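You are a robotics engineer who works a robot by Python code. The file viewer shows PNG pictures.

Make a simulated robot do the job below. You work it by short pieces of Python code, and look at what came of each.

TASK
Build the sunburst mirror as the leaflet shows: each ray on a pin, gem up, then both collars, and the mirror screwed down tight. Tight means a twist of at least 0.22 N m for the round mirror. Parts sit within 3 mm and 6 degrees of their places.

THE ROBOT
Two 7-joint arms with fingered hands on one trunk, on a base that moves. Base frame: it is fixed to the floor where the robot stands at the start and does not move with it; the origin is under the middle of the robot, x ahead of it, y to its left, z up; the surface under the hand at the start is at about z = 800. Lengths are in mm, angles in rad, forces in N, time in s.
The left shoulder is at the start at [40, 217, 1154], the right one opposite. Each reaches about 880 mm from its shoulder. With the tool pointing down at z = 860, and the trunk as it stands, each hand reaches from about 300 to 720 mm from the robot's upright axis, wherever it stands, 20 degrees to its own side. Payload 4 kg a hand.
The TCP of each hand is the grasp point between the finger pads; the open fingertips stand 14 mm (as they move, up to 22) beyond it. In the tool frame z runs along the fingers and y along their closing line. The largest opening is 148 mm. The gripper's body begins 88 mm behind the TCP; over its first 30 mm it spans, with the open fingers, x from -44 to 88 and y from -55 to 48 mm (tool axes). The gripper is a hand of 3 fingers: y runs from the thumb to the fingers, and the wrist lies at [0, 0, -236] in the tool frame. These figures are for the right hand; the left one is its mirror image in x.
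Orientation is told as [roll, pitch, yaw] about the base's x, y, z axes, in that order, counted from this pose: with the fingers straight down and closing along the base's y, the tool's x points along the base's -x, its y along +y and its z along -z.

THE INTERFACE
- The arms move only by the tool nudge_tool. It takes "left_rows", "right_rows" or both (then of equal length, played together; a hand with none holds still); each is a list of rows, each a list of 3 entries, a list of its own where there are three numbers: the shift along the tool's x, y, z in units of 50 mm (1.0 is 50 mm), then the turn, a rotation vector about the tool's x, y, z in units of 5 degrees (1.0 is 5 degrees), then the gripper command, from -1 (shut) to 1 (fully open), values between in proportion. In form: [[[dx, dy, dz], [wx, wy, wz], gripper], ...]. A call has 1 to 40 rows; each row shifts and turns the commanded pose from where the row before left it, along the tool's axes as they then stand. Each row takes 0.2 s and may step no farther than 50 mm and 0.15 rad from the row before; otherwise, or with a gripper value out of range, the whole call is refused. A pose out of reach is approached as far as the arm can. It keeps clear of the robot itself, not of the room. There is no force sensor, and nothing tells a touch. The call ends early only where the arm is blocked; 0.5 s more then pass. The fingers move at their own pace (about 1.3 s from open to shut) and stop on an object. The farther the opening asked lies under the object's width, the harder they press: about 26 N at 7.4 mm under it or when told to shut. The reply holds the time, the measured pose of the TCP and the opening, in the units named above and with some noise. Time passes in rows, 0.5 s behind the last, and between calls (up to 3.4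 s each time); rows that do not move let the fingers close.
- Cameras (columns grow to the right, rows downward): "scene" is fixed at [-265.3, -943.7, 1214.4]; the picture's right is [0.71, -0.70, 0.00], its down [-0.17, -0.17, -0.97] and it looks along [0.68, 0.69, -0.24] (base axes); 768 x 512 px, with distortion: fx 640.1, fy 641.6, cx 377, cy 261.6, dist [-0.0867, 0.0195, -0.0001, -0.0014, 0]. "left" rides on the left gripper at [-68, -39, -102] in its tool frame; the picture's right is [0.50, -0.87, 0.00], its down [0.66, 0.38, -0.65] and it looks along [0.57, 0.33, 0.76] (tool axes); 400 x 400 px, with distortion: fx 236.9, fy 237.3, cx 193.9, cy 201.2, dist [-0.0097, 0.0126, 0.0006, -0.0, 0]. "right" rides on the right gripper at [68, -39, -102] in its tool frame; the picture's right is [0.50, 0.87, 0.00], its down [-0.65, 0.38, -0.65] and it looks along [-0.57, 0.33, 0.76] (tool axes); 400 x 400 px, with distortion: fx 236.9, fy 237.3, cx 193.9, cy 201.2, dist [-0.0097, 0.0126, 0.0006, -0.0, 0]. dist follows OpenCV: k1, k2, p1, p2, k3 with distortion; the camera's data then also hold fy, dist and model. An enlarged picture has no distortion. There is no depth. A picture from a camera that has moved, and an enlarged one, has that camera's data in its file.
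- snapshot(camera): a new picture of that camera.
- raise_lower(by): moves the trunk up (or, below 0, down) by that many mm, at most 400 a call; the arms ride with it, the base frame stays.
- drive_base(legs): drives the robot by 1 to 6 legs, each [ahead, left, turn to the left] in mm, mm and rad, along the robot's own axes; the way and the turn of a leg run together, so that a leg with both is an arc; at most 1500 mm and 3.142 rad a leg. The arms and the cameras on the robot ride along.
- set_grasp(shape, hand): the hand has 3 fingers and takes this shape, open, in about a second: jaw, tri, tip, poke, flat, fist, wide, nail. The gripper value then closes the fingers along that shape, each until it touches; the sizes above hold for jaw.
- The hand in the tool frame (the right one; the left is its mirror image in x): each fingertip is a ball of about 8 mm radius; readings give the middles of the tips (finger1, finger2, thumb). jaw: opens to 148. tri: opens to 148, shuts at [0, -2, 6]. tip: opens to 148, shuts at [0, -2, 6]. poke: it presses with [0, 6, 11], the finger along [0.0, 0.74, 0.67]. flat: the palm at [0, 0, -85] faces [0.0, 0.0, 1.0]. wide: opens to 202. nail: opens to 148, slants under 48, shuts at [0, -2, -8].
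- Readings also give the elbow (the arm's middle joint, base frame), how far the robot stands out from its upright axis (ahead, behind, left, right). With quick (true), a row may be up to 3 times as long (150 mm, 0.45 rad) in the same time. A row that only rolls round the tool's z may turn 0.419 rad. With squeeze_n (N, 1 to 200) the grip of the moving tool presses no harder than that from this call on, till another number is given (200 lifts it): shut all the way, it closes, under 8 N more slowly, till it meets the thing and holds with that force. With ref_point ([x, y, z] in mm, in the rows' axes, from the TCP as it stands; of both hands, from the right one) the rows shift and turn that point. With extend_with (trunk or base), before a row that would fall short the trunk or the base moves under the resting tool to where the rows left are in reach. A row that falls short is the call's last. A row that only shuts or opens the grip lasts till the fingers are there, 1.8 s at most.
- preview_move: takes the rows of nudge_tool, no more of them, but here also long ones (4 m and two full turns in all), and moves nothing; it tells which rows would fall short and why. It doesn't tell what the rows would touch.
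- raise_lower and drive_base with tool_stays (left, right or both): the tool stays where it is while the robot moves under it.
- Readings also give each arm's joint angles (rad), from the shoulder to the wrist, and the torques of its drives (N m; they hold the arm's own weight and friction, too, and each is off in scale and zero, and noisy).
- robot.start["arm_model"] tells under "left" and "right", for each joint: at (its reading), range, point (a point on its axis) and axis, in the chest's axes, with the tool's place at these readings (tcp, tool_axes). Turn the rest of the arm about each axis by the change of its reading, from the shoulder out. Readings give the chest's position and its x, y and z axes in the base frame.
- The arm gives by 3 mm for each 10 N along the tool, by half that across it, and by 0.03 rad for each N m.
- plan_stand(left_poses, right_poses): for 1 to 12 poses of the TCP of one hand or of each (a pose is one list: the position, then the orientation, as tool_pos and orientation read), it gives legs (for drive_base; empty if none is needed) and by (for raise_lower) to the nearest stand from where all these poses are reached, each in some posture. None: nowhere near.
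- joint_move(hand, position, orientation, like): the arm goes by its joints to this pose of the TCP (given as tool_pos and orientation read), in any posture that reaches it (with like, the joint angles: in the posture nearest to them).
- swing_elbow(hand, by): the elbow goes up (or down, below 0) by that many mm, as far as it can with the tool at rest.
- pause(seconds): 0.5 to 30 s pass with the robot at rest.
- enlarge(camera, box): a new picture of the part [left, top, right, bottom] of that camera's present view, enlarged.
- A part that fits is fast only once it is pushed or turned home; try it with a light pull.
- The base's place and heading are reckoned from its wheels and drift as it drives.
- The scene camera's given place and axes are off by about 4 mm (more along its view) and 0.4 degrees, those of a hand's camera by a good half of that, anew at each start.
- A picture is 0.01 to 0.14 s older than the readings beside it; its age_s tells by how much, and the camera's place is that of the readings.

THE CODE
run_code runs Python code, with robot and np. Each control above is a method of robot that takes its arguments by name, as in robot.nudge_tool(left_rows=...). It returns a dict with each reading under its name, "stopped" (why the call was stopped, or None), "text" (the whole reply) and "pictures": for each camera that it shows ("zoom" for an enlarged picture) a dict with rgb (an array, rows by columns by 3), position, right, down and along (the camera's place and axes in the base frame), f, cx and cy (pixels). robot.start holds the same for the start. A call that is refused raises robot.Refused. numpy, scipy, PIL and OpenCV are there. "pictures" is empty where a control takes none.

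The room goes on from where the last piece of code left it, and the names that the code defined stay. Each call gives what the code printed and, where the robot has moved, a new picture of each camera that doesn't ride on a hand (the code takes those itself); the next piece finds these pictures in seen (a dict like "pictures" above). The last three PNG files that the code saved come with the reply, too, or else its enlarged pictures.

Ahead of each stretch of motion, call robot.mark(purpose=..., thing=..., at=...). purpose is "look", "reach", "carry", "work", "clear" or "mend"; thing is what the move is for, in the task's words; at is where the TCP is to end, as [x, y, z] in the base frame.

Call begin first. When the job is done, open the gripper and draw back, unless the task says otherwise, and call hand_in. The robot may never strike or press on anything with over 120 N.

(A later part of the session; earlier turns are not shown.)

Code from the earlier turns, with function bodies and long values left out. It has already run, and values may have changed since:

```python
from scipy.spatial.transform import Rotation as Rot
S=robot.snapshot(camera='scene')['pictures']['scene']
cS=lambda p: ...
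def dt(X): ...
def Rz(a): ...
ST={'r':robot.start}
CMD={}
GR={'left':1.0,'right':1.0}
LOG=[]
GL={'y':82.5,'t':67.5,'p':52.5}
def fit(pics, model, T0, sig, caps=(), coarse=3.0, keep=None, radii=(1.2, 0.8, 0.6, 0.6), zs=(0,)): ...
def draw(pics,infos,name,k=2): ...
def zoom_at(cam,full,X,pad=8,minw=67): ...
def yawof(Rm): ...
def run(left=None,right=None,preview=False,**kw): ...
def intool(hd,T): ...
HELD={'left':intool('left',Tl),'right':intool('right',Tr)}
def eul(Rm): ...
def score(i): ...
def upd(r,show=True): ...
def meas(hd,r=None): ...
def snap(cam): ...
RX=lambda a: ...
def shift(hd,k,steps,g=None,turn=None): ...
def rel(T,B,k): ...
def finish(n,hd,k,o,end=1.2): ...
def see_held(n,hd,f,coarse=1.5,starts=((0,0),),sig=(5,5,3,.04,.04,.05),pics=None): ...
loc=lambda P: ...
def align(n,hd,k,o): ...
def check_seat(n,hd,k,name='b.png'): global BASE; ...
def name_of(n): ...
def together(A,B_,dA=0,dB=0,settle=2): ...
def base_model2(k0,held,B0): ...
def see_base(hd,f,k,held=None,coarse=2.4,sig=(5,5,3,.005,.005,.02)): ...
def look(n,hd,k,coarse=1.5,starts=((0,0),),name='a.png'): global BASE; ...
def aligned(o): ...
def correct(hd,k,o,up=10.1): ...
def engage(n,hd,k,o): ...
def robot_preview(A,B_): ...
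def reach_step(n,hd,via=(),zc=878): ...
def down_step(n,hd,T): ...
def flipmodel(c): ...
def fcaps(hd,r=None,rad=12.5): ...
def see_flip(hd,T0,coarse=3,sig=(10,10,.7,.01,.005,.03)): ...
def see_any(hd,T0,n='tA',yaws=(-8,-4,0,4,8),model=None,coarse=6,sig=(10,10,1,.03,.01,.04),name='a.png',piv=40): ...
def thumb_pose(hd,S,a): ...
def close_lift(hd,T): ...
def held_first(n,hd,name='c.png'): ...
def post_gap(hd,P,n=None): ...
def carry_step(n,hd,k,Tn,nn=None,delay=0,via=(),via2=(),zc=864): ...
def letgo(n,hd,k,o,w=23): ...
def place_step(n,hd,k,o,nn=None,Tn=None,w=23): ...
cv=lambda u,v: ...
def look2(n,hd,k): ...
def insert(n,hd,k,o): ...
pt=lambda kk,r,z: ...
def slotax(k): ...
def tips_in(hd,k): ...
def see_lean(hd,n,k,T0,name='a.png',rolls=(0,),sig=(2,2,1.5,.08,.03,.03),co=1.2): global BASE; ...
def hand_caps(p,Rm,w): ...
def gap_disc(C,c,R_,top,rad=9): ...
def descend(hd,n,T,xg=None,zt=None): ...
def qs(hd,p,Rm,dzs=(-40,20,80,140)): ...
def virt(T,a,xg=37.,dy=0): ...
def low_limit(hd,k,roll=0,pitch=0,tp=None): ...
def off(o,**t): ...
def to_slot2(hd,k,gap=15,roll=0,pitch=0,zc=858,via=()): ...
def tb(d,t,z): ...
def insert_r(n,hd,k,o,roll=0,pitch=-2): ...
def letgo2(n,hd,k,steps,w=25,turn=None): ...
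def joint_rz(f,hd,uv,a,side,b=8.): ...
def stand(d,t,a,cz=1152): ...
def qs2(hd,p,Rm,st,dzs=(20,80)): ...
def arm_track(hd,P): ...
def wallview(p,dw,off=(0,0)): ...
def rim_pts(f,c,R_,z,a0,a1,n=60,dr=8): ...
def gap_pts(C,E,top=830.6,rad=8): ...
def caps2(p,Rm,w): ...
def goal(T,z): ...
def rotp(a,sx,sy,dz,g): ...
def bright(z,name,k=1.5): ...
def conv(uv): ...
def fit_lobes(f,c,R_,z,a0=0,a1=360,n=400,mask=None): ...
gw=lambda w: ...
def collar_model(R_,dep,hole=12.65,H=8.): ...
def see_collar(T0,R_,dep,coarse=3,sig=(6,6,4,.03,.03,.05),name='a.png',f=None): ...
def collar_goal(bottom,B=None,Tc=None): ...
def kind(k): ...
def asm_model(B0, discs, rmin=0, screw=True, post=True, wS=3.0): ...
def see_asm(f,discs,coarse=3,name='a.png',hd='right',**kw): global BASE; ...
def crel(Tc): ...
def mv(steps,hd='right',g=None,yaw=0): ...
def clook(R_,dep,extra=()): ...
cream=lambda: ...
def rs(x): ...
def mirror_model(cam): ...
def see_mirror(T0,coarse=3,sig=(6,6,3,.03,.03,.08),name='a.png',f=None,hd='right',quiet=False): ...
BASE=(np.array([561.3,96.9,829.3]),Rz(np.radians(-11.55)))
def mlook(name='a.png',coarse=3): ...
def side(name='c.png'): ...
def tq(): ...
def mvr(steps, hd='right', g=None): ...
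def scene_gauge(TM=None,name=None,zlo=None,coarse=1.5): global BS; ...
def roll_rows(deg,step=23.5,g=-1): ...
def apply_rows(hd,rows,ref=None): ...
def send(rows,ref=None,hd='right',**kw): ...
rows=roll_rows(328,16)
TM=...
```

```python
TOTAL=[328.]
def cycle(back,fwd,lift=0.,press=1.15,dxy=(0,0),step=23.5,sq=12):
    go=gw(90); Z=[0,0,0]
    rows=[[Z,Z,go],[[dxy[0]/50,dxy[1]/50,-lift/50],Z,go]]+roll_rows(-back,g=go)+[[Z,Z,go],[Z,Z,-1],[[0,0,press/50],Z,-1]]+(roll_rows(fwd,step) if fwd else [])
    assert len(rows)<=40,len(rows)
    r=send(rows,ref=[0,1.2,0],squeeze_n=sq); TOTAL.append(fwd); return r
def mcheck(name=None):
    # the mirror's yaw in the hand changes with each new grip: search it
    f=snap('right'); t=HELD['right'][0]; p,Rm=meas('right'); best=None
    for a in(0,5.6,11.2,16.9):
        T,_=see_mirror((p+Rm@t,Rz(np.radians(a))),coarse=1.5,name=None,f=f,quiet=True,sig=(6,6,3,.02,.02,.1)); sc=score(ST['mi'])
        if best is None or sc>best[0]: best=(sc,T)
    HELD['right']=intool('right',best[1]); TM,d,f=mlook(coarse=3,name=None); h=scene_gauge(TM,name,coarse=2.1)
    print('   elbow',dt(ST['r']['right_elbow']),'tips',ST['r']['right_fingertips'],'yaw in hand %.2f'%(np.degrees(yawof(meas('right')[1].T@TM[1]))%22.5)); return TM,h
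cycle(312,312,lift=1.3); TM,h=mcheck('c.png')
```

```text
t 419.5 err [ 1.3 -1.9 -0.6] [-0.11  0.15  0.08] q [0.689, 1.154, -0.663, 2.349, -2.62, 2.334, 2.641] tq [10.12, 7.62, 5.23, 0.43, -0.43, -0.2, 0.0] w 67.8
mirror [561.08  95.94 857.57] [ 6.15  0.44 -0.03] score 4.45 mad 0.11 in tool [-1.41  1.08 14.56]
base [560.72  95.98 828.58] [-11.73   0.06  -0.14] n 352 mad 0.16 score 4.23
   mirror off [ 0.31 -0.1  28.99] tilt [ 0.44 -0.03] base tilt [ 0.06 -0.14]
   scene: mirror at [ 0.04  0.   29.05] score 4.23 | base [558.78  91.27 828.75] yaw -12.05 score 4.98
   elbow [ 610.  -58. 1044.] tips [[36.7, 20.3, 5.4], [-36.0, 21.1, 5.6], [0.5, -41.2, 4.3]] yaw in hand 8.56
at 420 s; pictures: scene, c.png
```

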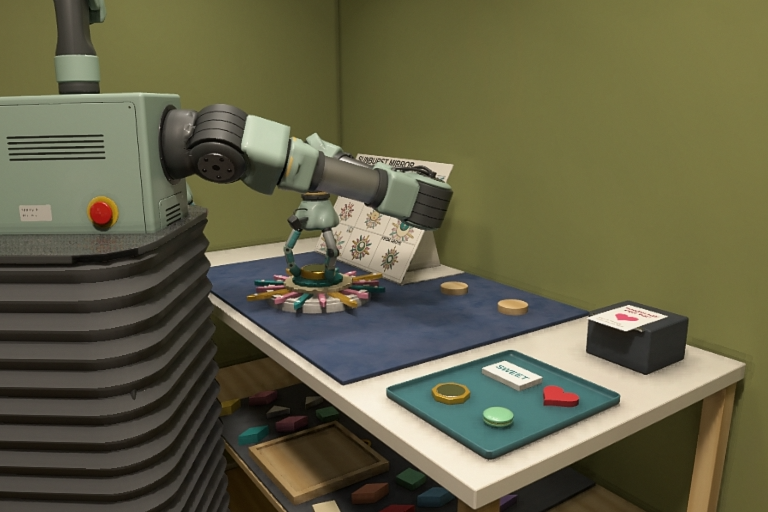

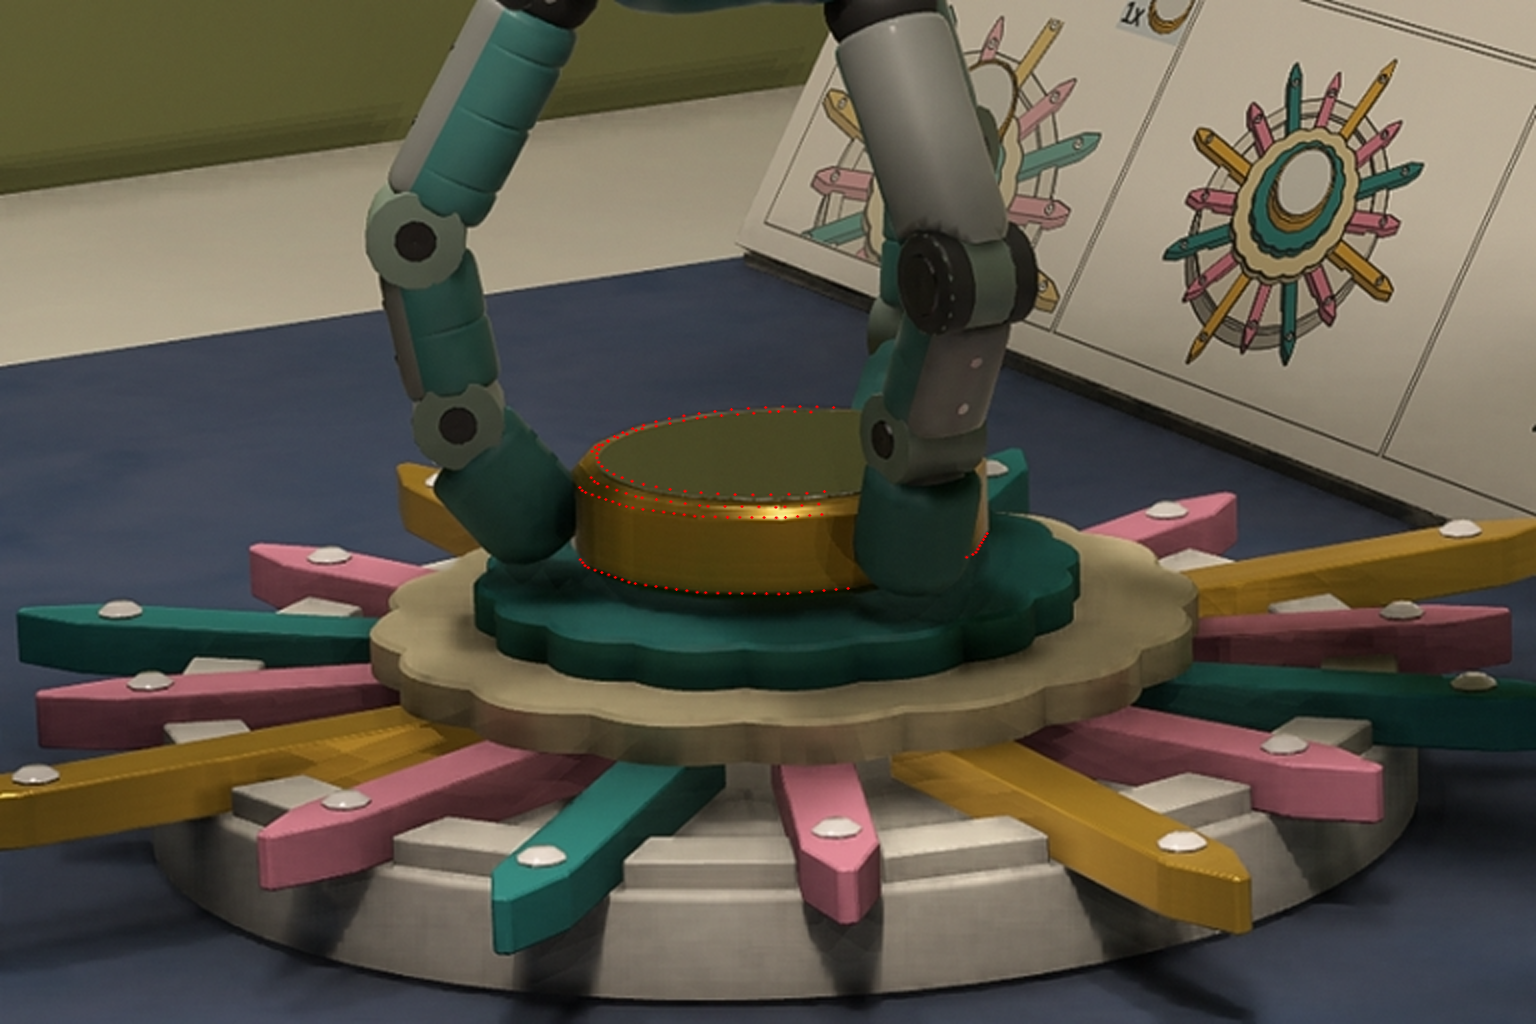

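```python
cycle(315,315,lift=2.0); TM,h=mcheck('c.png')
```

```text
t 429.1 err [ 0.9 -1.4 -0.9] [0.17 0.11 0.08] q [0.702, 1.161, -0.684, 2.351, -2.601, 2.306, 2.665] tq [9.78, 6.78, 5.55, 0.33, -0.26, -0.43, -0.08] w 67.7
mirror [560.45  95.84 857.28] [ 5.84  0.47 -0.03] score 4.32 mad 0.11 in tool [-1.92  0.59 16.2 ]
base [560.09  95.84 829.35] [-11.69   0.1   -0.16] n 366 mad 0.16 score 4.25
   mirror off [ 0.28 -0.07 27.93] tilt [ 0.47 -0.03] base tilt [ 0.1  -0.16]
   scene: mirror at [ 0.01  0.02 27.91] score 4.11 | base [558.78  91.27 828.75] yaw -12.05 score 4.99
   elbow [ 611.  -59. 1044.] tips [[36.6, 21.1, 5.8], [-36.5, 21.8, 5.5], [0.8, -41.2, 6.4]] yaw in hand 8.81
at 429 s; pictures: scene, c.png
```

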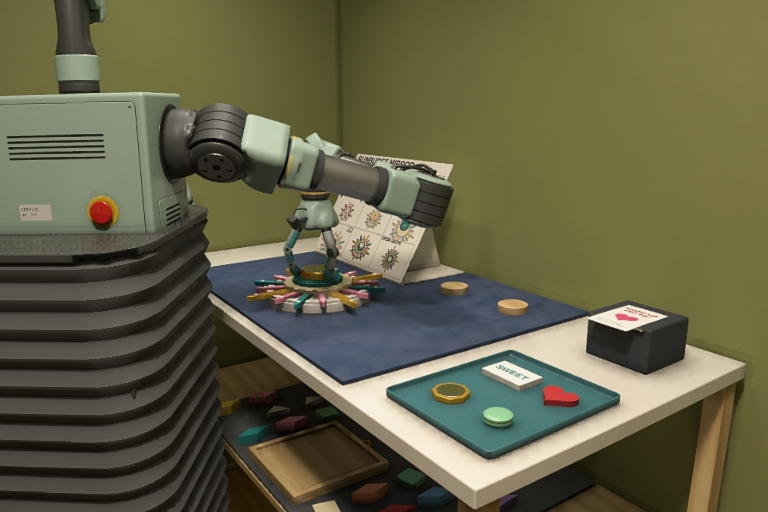

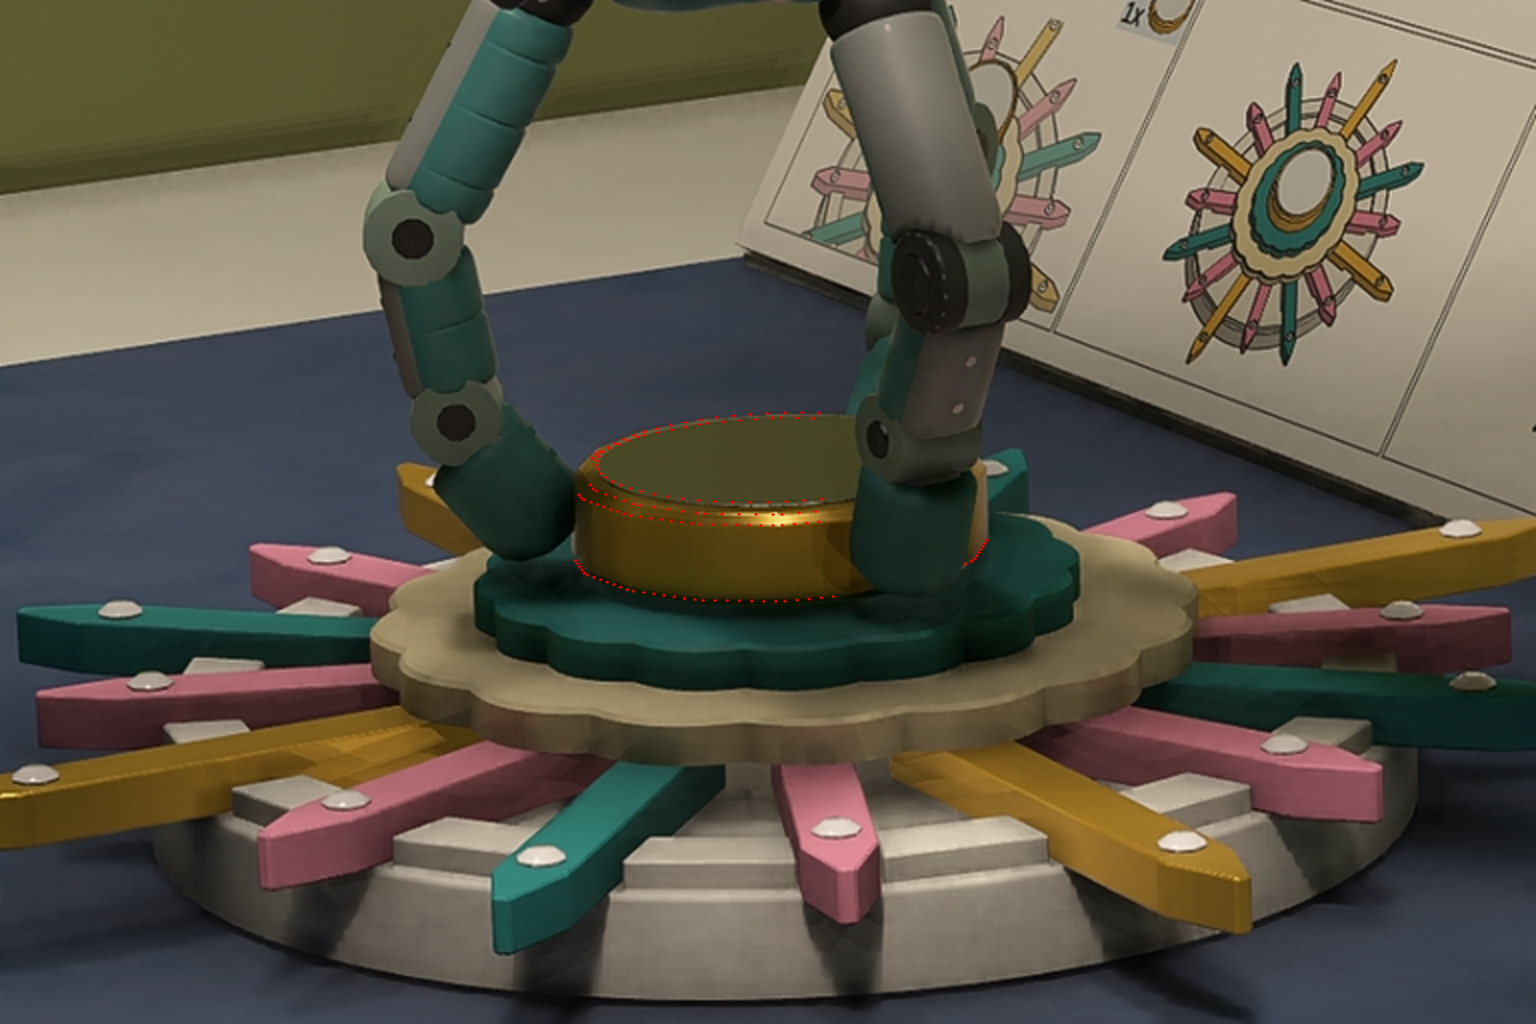

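```python
TM,h=mcheck('c.png')
print(h, TOTAL)
```

```text
mirror [560.46  95.82 857.28] [ 5.86  0.48 -0.01] score 4.39 mad 0.10 in tool [-1.93  0.57 16.2 ]
base [560.09  95.84 829.35] [-11.69   0.1   -0.16] n 358 mad 0.16 score 4.29
   mirror off [ 0.3  -0.09 27.93] tilt [ 0.48 -0.01] base tilt [ 0.1  -0.16]
   scene: mirror at [ 0.04  0.01 27.98] score 4.09 | base [558.78  91.27 828.75] yaw -12.05 score 4.99
   elbow [ 611.  -59. 1044.] tips [[36.6, 21.1, 5.8], [-36.5, 21.8, 5.5], [0.8, -41.2, 6.4]] yaw in hand 8.79
[ 0.04  0.01 27.98] [328.0, 312, 315]
at 429 s; pictures: c.png
```

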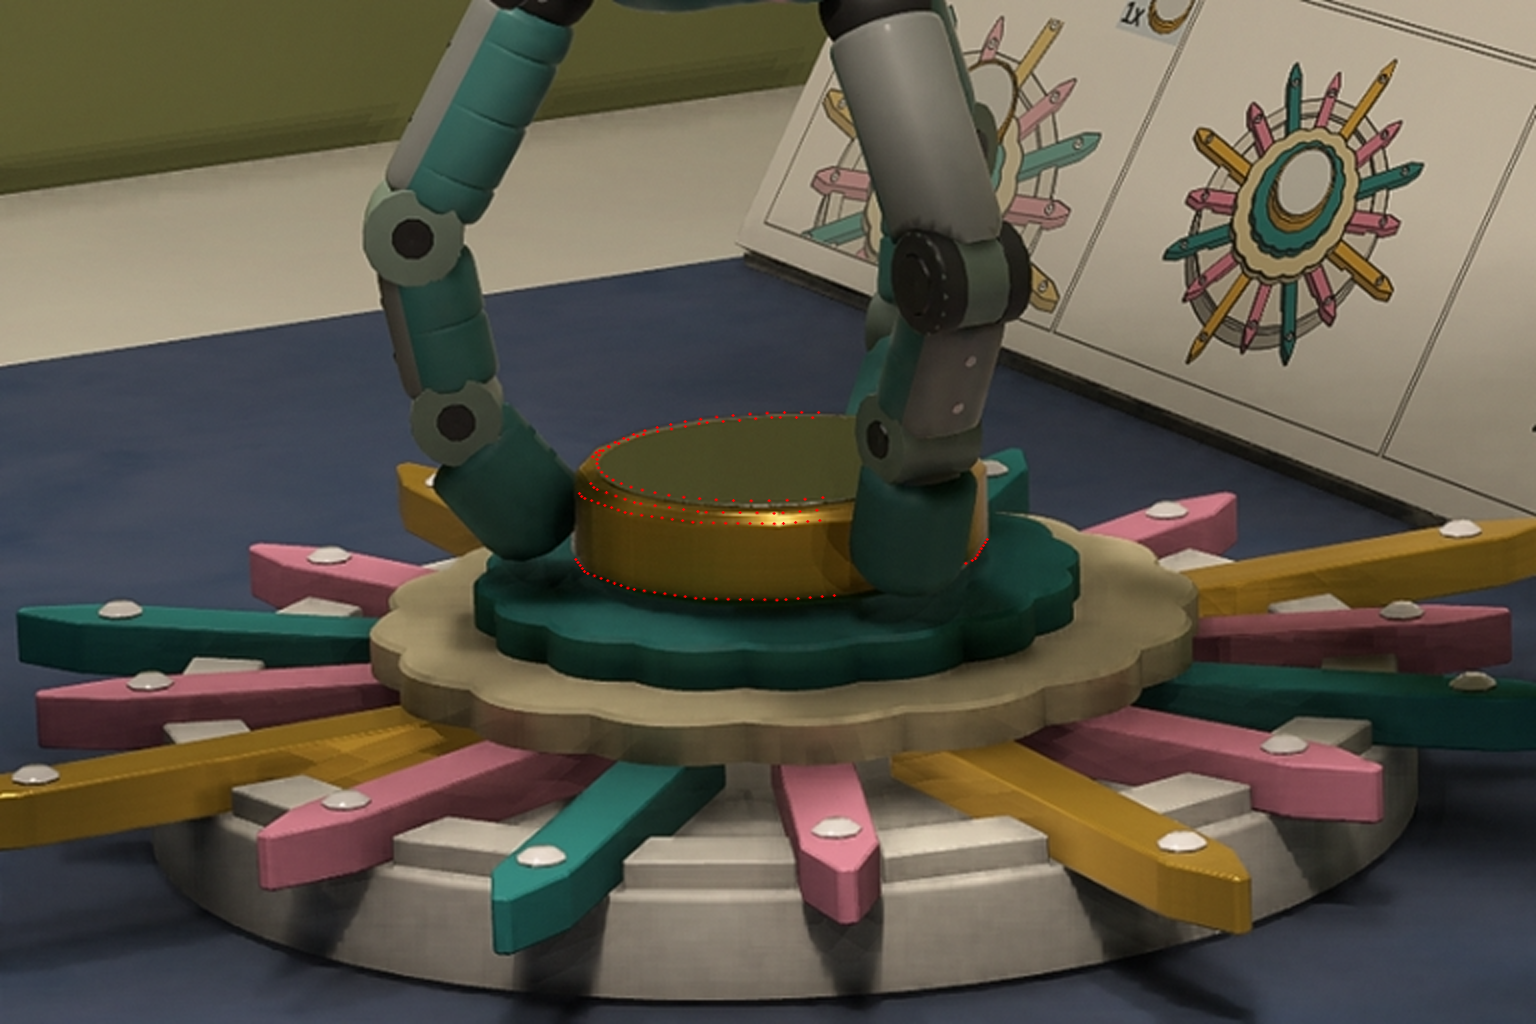

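```python
robot.mark(purpose='work',thing='round mirror',at=[559,96,872])
r=cycle(315,315,lift=0.3); TM,h=mcheck('c.png')
```

```text
t 438.4 err [ 0.8 -1.4 -0.2] [0.16 0.   0.08] q [0.689, 1.161, -0.675, 2.353, -2.609, 2.307, 2.662] tq [9.78, 8.4, 4.89, -0.33, -0.47, -0.14, -0.06] w 67.7
mirror [561.24  96.82 856.17] [ 5.7   0.3  -0.13] score 4.15 mad 0.14 in tool [-2.02  0.64 17.17]
base [560.83  96.8  829.4 ] [-11.65   0.02  -0.23] n 353 mad 0.18 score 4.29
   mirror off [ 0.38 -0.09 26.77] tilt [ 0.3  -0.13] base tilt [ 0.02 -0.23]
   scene: mirror at [ 0.06 -0.   26.64] score 3.98 | base [558.78  91.27 828.75] yaw -12.05 score 4.99
   elbow [ 609.  -60. 1047.] tips [[36.4, 21.1, 5.0], [-36.9, 20.4, 5.1], [0.8, -41.2, 6.4]] yaw in hand 8.95
at 438 s; pictures: scene, c.png
```

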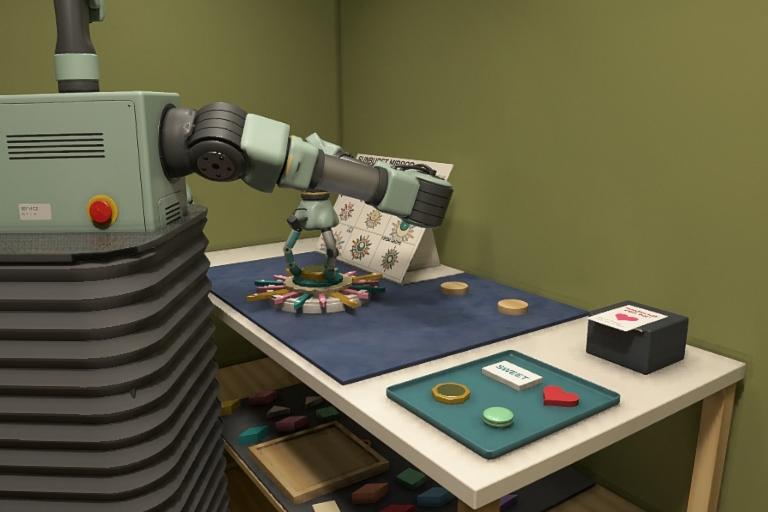

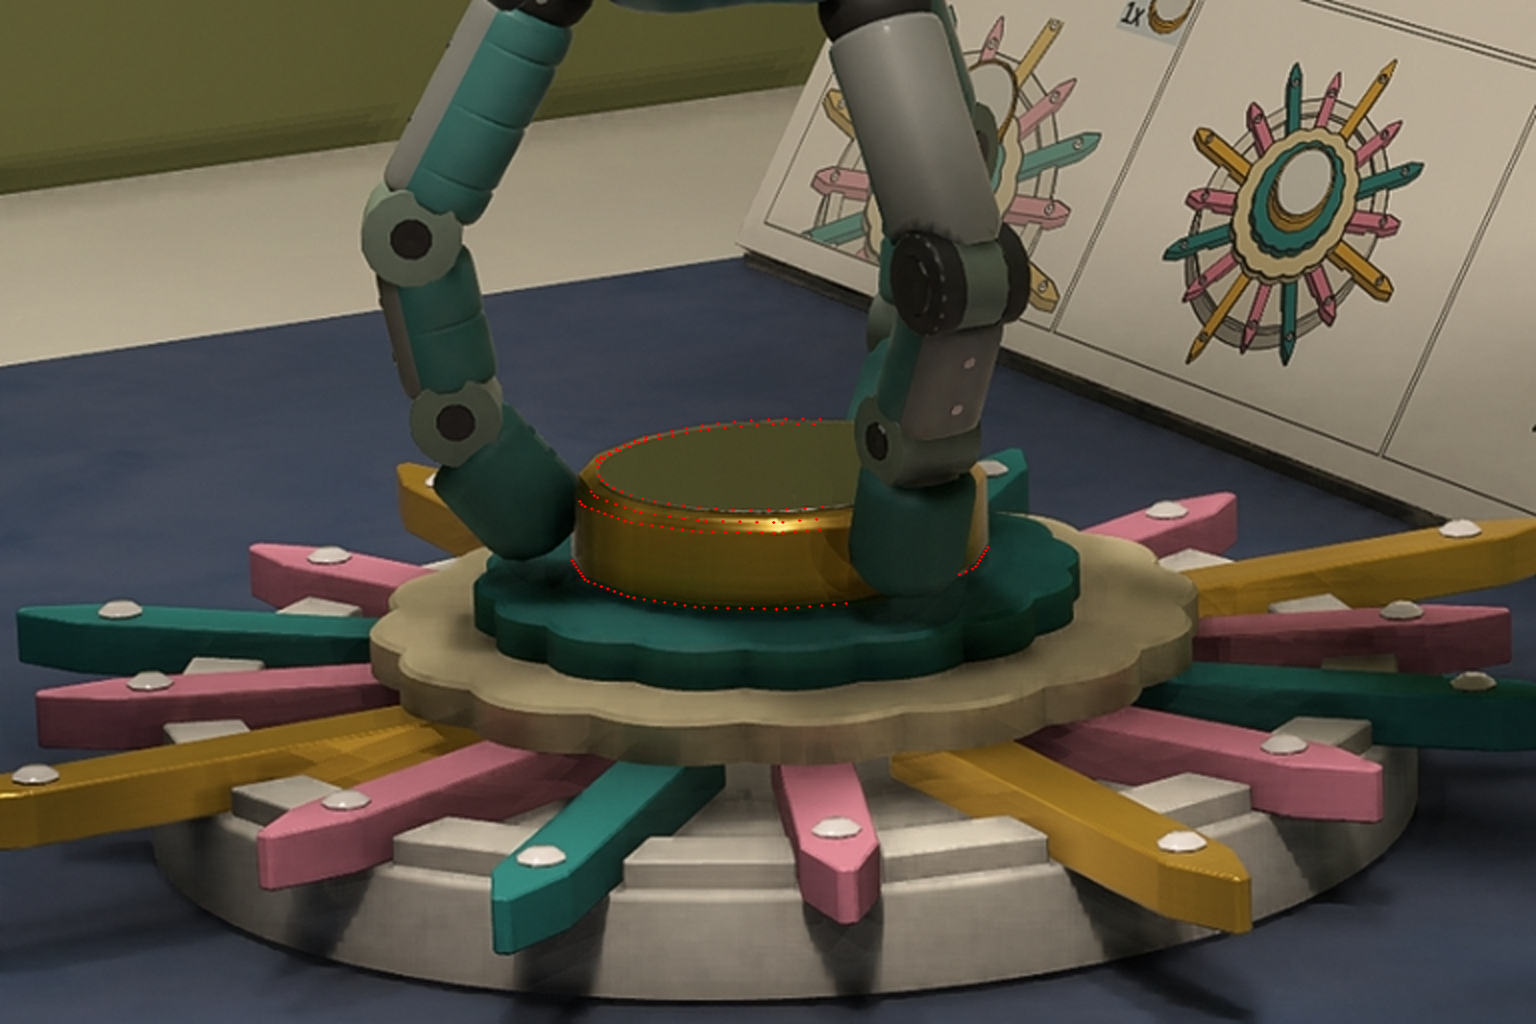

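```python
robot.mark(purpose='work',thing='round mirror',at=[559,96,871])
r=cycle(315,315,lift=0.0,press=1.15); TM,h=mcheck('c.png')
```

```text
t 447.8 err [ 1.2  0.7 -1.3] [0.02 0.25 1.23] q [0.719, 1.166, -0.714, 2.347, -2.588, 2.283, 2.66] tq [8.8, 7.72, 5.3, -0.19, -0.23, 0.3, 0.54] w 68.2
mirror [564.91  94.65 854.93] [4.63 0.29 0.18] score 4.11 mad 0.12 in tool [-5.87 -1.07 17.32]
base [563.3   94.53 830.93] [-10.21   0.01   0.04] n 98 mad 0.31 score 1.61
   mirror off [ 1.6   0.14 24.01] tilt [0.29 0.18] base tilt [0.01 0.04]
   scene: mirror at [ 0.1  -0.06 25.08] score 2.69 | base [555.82  91.71 829.3 ] yaw -11.02 score 2.25
   elbow [ 613.  -59. 1047.] tips [[33.9, 18.1, 4.8], [-36.8, 24.9, 6.5], [0.1, -41.5, 5.7]] yaw in hand 10.95
at 448 s; pictures: scene, c.png
```

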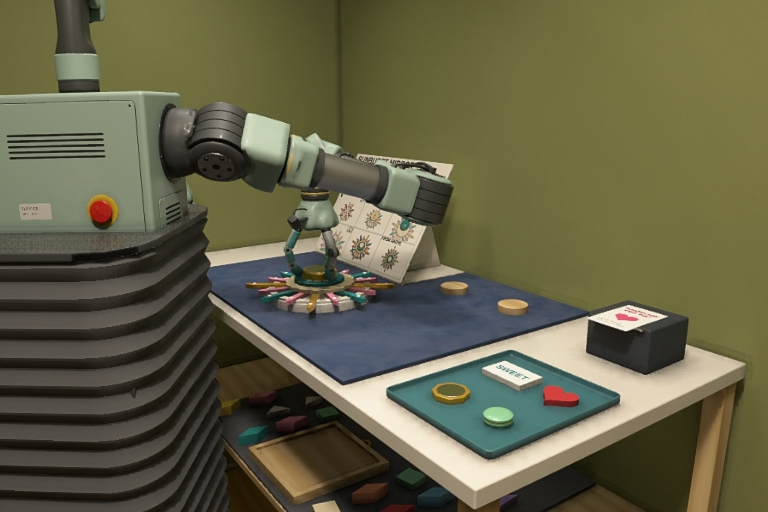

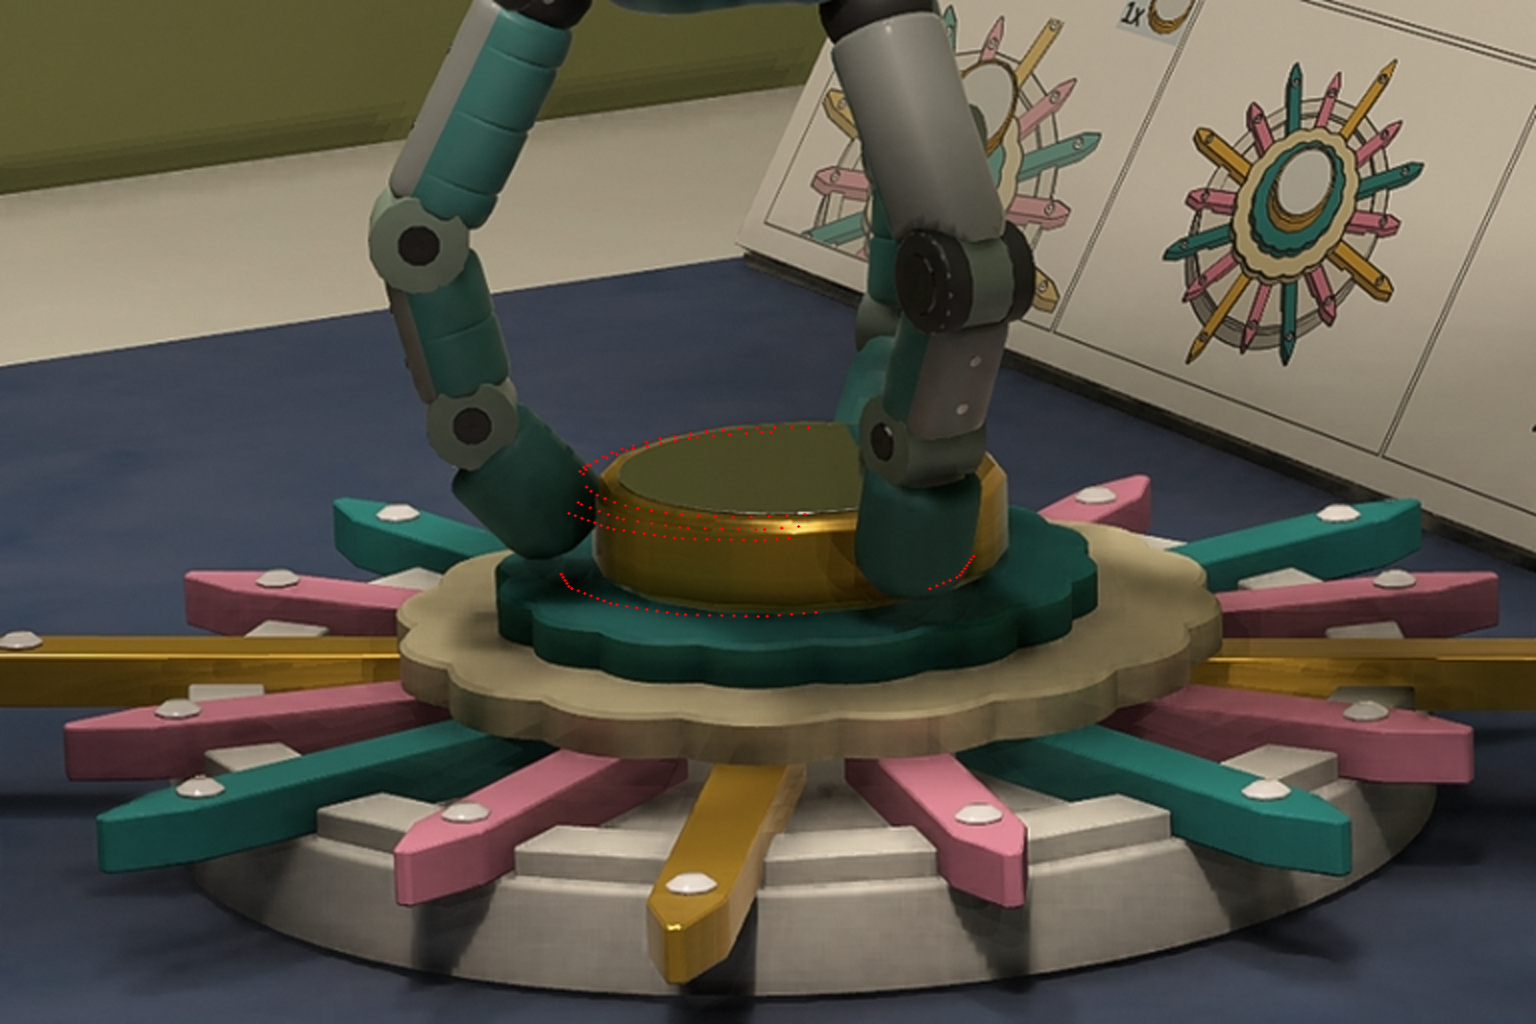

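```python
T7=[]
for i in range(8):
    r=robot.snapshot(camera='right'); 
    T7.append(r.get('right_joint torques'))
print(T7, r['text'])
```

```text
[None, None, None, None, None, None, None, None] taken
at 448 s; pictures: none, as the robot has not moved
```

```python
print([kind(k) for k in range(16)],GL)
B_old=(np.array([558.78,91.27,828.75]),Rz(np.radians(-12.05)))
z=zoom_at('scene',cS(S),np.array([[561+x,97+y,z] for x in(-100,100) for y in(-100,100) for z in(815,880)]),pad=2)
res=[]
for dy in np.arange(-28,-46,-3.):
    B0=(B_old[0]+[2.5,-2.5,0],Rz(np.radians(-12.05+dy)))
    discs=[(B0[0]+[0,0,17],74,0,8),(B0[0]+[0,0,25],54,0,8),(B0[0]+[0,0,50],60,0,25)]
    B,i=fit([z],asm_model(B0,discs,screw=False,post=False),B0,(3,3,1,.002,.002,.03),coarse=3,radii=(1.5,1,.6,.4),zs=(0,))
    print(dy,B[0].round(2),eul(B[1]),round(score(i),2)); res.append((score(i),B,i))
sc,B,i=max(res,key=lambda x:x[0]); BS=B; draw([z],[i],'a.png',2)
scene_gauge((np.array([564.9,94.6,BASE[0][2]+24]),TM[1]),'c.png',zlo=25.6,coarse=1)
f=snap('right'); bright(f,'b.png',2)
```

```text
['y', 'p', 't', 'p', 'y', 'p', 't', 'p', 'y', 'p', 't', 'p', 'y', 'p', 't', 'p'] {'y': 82.5, 't': 67.5, 'p': 52.5}
-28.0 [560.88  85.02 828.15] [-41.99   0.22  -0.25] 3.4
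-31.0 [560.11  89.9  829.22] [-45.79   0.22   0.03] 4.51
-34.0 [561.65  88.95 829.15] [-46.68   0.03   0.06] 5.16
-37.0 [561.63  88.92 829.16] [-46.68   0.03   0.06] 5.16
-40.0 [558.22  86.19 828.25] [-50.64  -0.1    0.13] 3.38
-43.0 [559.87  92.59 828.25] [-53.8   -0.22  -0.17] 2.65
   scene: mirror at [-0.05 -0.   25.54] score 3.90 | base [561.17  88.32 829.38] yaw -46.69 score 5.10
at 448 s; pictures: a.png, c.png, b.png
```

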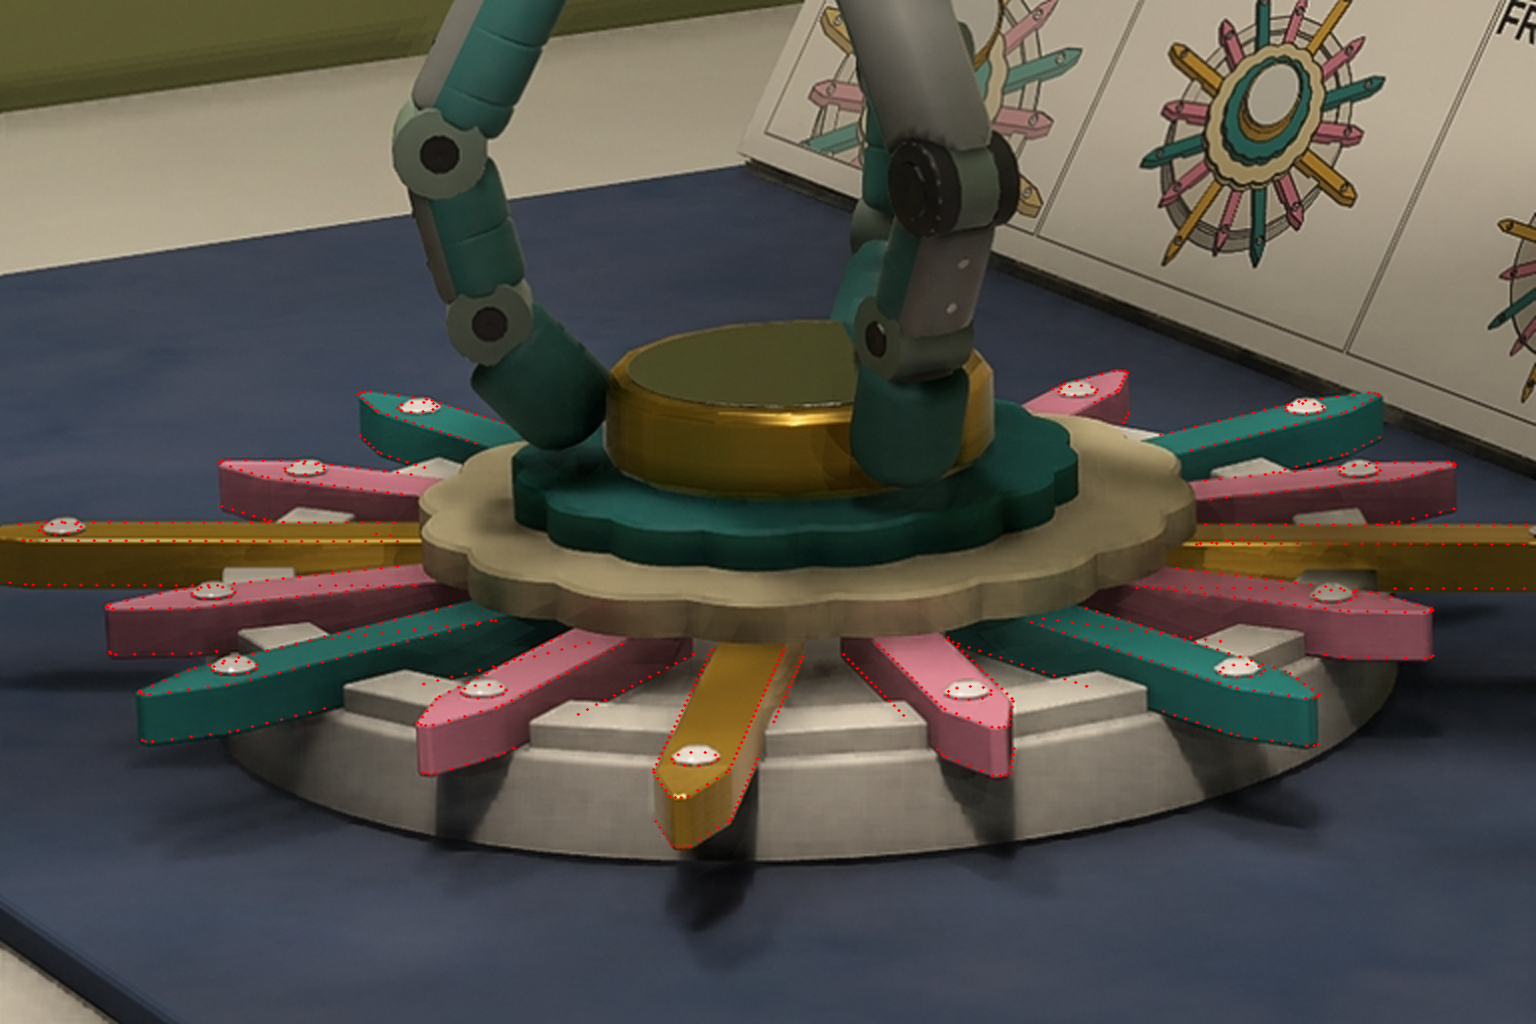

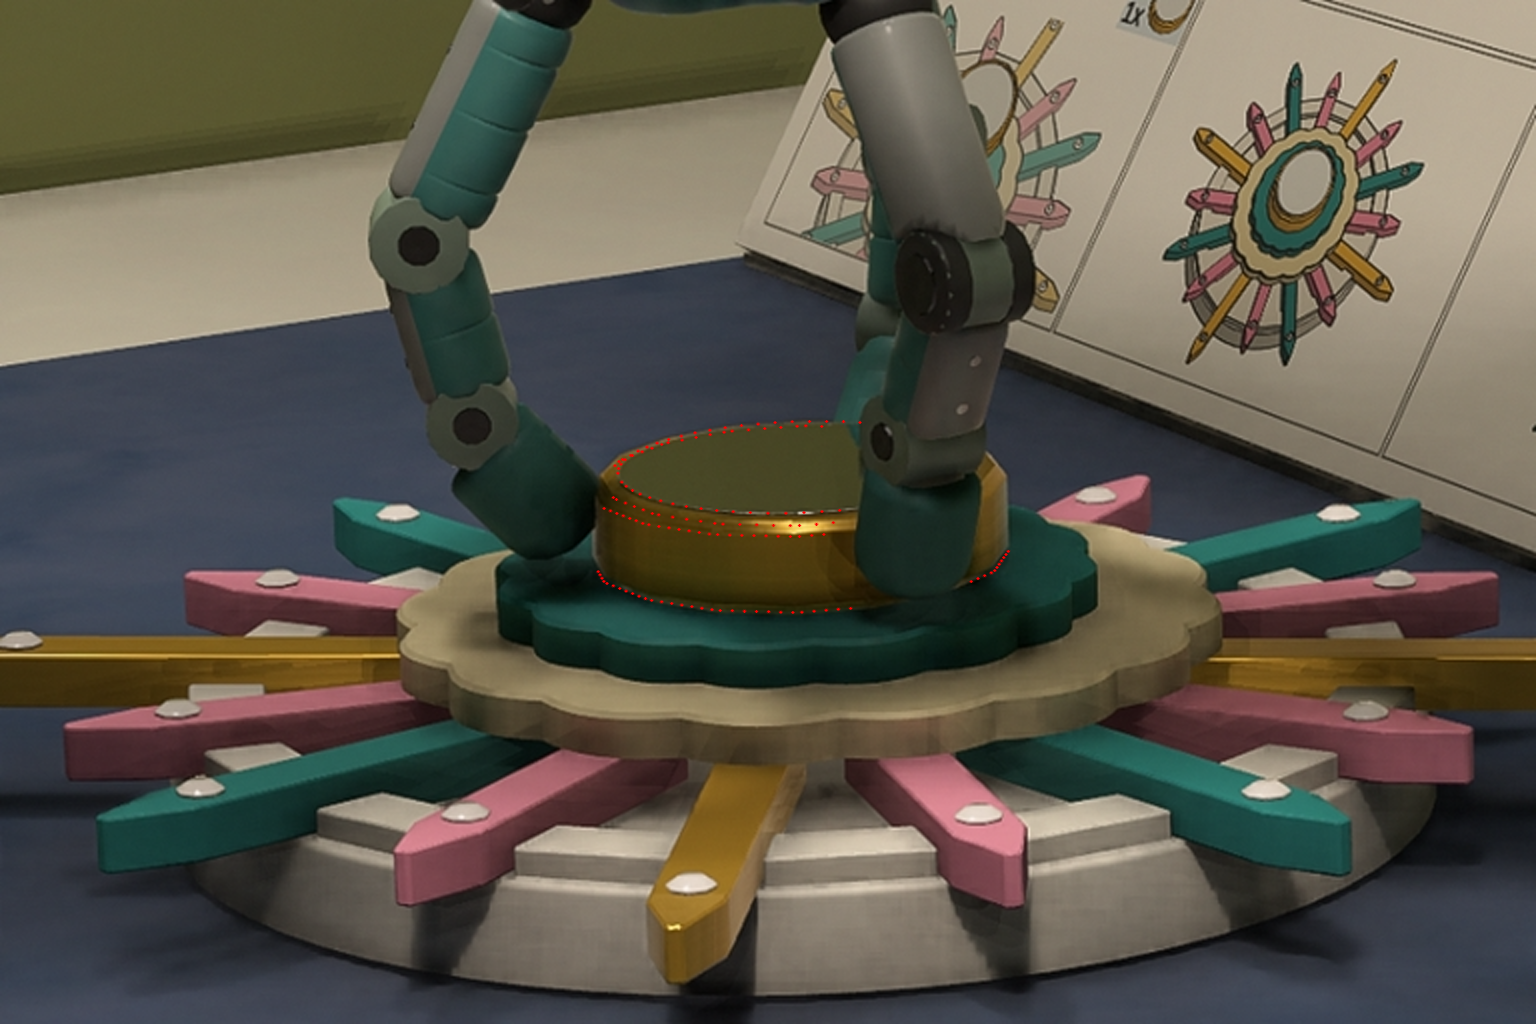

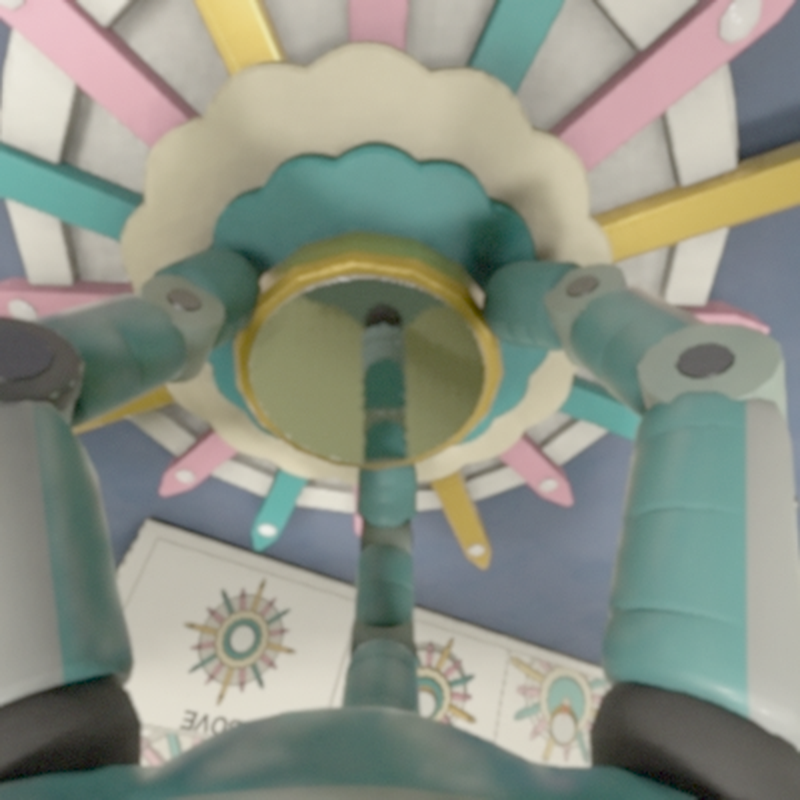

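```python
print([ (l['right_width'],l['right_fingertips']) for l in LOG[-14:] if 'right_width' in l and l['right_width']>75][-2:])
p,Rm=CMD['right']
d=Rm.T@np.array([3.1,-2.4,-2.8]); print(d)
Z=[0,0,0]; go=gw(80)
robot.mark(purpose='mend',thing='sunburst mirror base',at=[563,94,878])
rows=[[Z,Z,go],[list(map(float,d/50)),Z,go],[Z,Z,go],[Z,Z,-1],[[0,0,-2.5/50],Z,-1],[[0,0,-3.5/50],Z,-1],[[0,0,-2.5/50],Z,-1]]
r=send(rows,squeeze_n=20); print(r['right_fingertips'])
z=zoom_at('scene',cS(S),np.array([[561+x,97+y,z] for x in(-100,100) for y in(-100,100) for z in(815,880)]),pad=2)
res=[]
for dz in (0,2,4,6):
    B0=(np.array([561.4,88.6,829.2+dz]),Rz(np.radians(-46.7)))
    discs=[(B0[0]+[0,0,17],74,0,8),(B0[0]+[0,0,25],54,0,8),(B0[0]+[0,0,50],60,0,25)]
    B,i=fit([z],asm_model(B0,discs,screw=False,post=False),B0,(2,2,3,.02,.02,.03),coarse=2,radii=(1.5,1,.6,.4),zs=(0,))
    print(dz,B[0].round(2),eul(B[1]),round(score(i),2)); res.append((score(i),B,i))
sc,B,i=max(res,key=lambda x:x[0]); draw([z],[i],'a.png',2)
```

```text
[(95.5, [[47.5, 27.8, 6.1], [-48.0, 27.5, 6.5], [-0.6, -56.5, 5.6]]), (95.5, [[47.5, 27.8, 6.1], [-48.0, 27.5, 6.5], [-0.6, -56.5, 5.6]])]
[-3.4  -1.95  2.8 ]
t 451.5 err [ 1.  -0.1 -2.9] [ 0.11  0.07 -0.03] q [0.716, 1.176, -0.7, 2.347, -2.578, 2.285, 2.67] tq [11.66, 8.08, 6.43, 0.7, 0.07, 0.01, -0.1] w 66.5
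[[35.1, 19.4, 5.9], [-37.0, 21.8, 5.9], [0.5, -39.8, 6.0]]
0 [560.87  88.4  830.18] [-47.77  -0.27   0.2 ] 3.14
2 [559.97  89.42 830.13] [-45.68   0.33  -0.18] 3.01
4 [561.43  88.65 834.01] [-46.8    0.02  -0.28] 5.16
6 [561.34  88.54 834.05] [-46.79   0.02  -0.28] 5.16
at 452 s; pictures: scene, a.png
```

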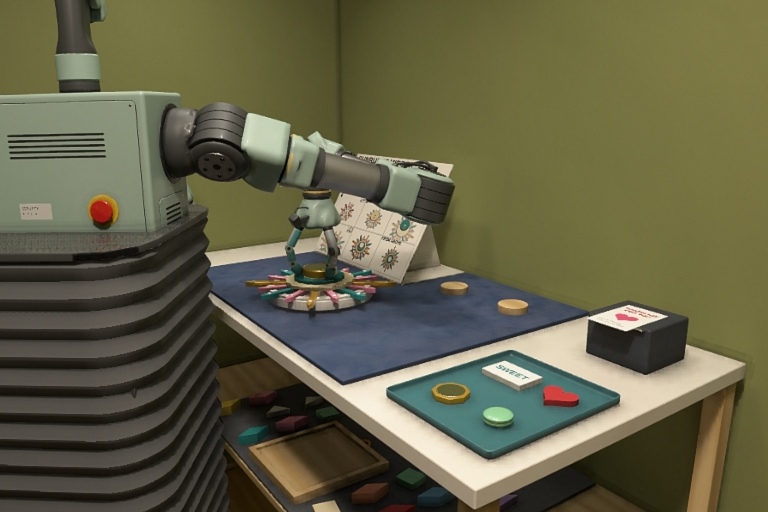

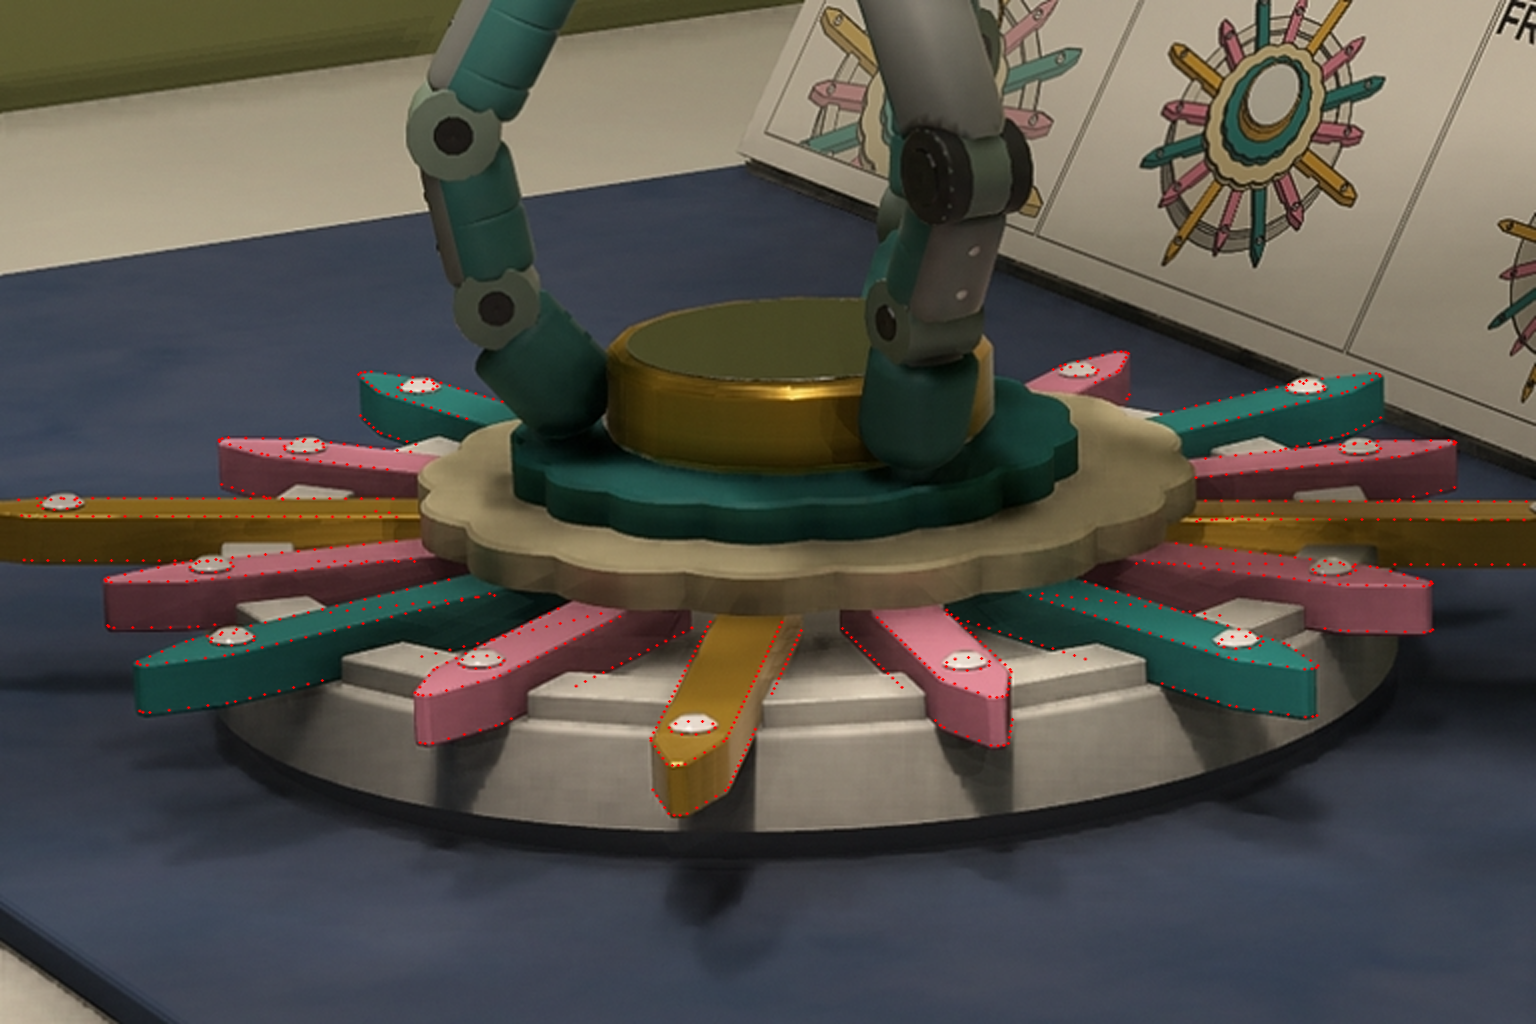

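```python
p,Rm=CMD['right']
robot.mark(purpose='mend',thing='sunburst mirror base',at=[560,97,870])
w=np.array([.5,1,1.3,1.3,1,.5]); w/=w.sum(); rows=[]; Rc=Rm.copy()
for a in w:
    d=Rc.T@(np.array([-2.4,2.5,0])*a); rows.append([list(map(float,d/50)),[0,0,float(-35.2*a/5)],-1]); Rc=Rc@Rz(np.radians(-35.2*a))
rows+=[[Z,Z,-1],[[0,0,2.8/50],Z,-1],[[0,0,2.2/50],Z,-1],[[0,0,1.8/50],Z,-1],[[0,0,1.4/50],Z,-1]]
r=send(rows,ref=[0,1.2,0])
robot.mark(purpose='work',thing='round mirror',at=[560,97,870])
r=send([[Z,[0,0,1.0/5],-1],[Z,[0,0,.9/5],-1]],ref=[0,1.2,0]); print(r['right_fingertips'])
BS=(np.array([558.9,91.2,829.0]),Rz(np.radians(-11.7)))
scene_gauge((np.array([561,96.8,BASE[0][2]+25.6]),TM[1]),'c.png',zlo=25.6,coarse=2.5)
```

```text
t 454.2 err [1.4 0.  0.3] [ 0.29 -0.04 -0.05] q [0.799, 1.204, -0.829, 2.344, -2.513, 2.169, 2.143] tq [10.93, 7.1, 6.65, 0.73, -0.05, -0.11, -0.09] w 66.5
t 454.9 err [ 0.9 -0.4 -0. ] [-0.01  0.06  0.01] q [0.798, 1.203, -0.827, 2.344, -2.52, 2.18, 2.171] tq [11.34, 7.23, 6.43, 0.69, -0.07, -0.01, 0.02] w 66.5
[[34.8, 22.0, 4.8], [-37.3, 21.3, 6.2], [0.2, -40.3, 4.4]]
   scene: mirror at [ 0.18 -0.11 25.49] score 3.81 | base [559.56  90.61 829.56] yaw -13.44 score 4.97
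at 455 s; pictures: scene, c.png
```

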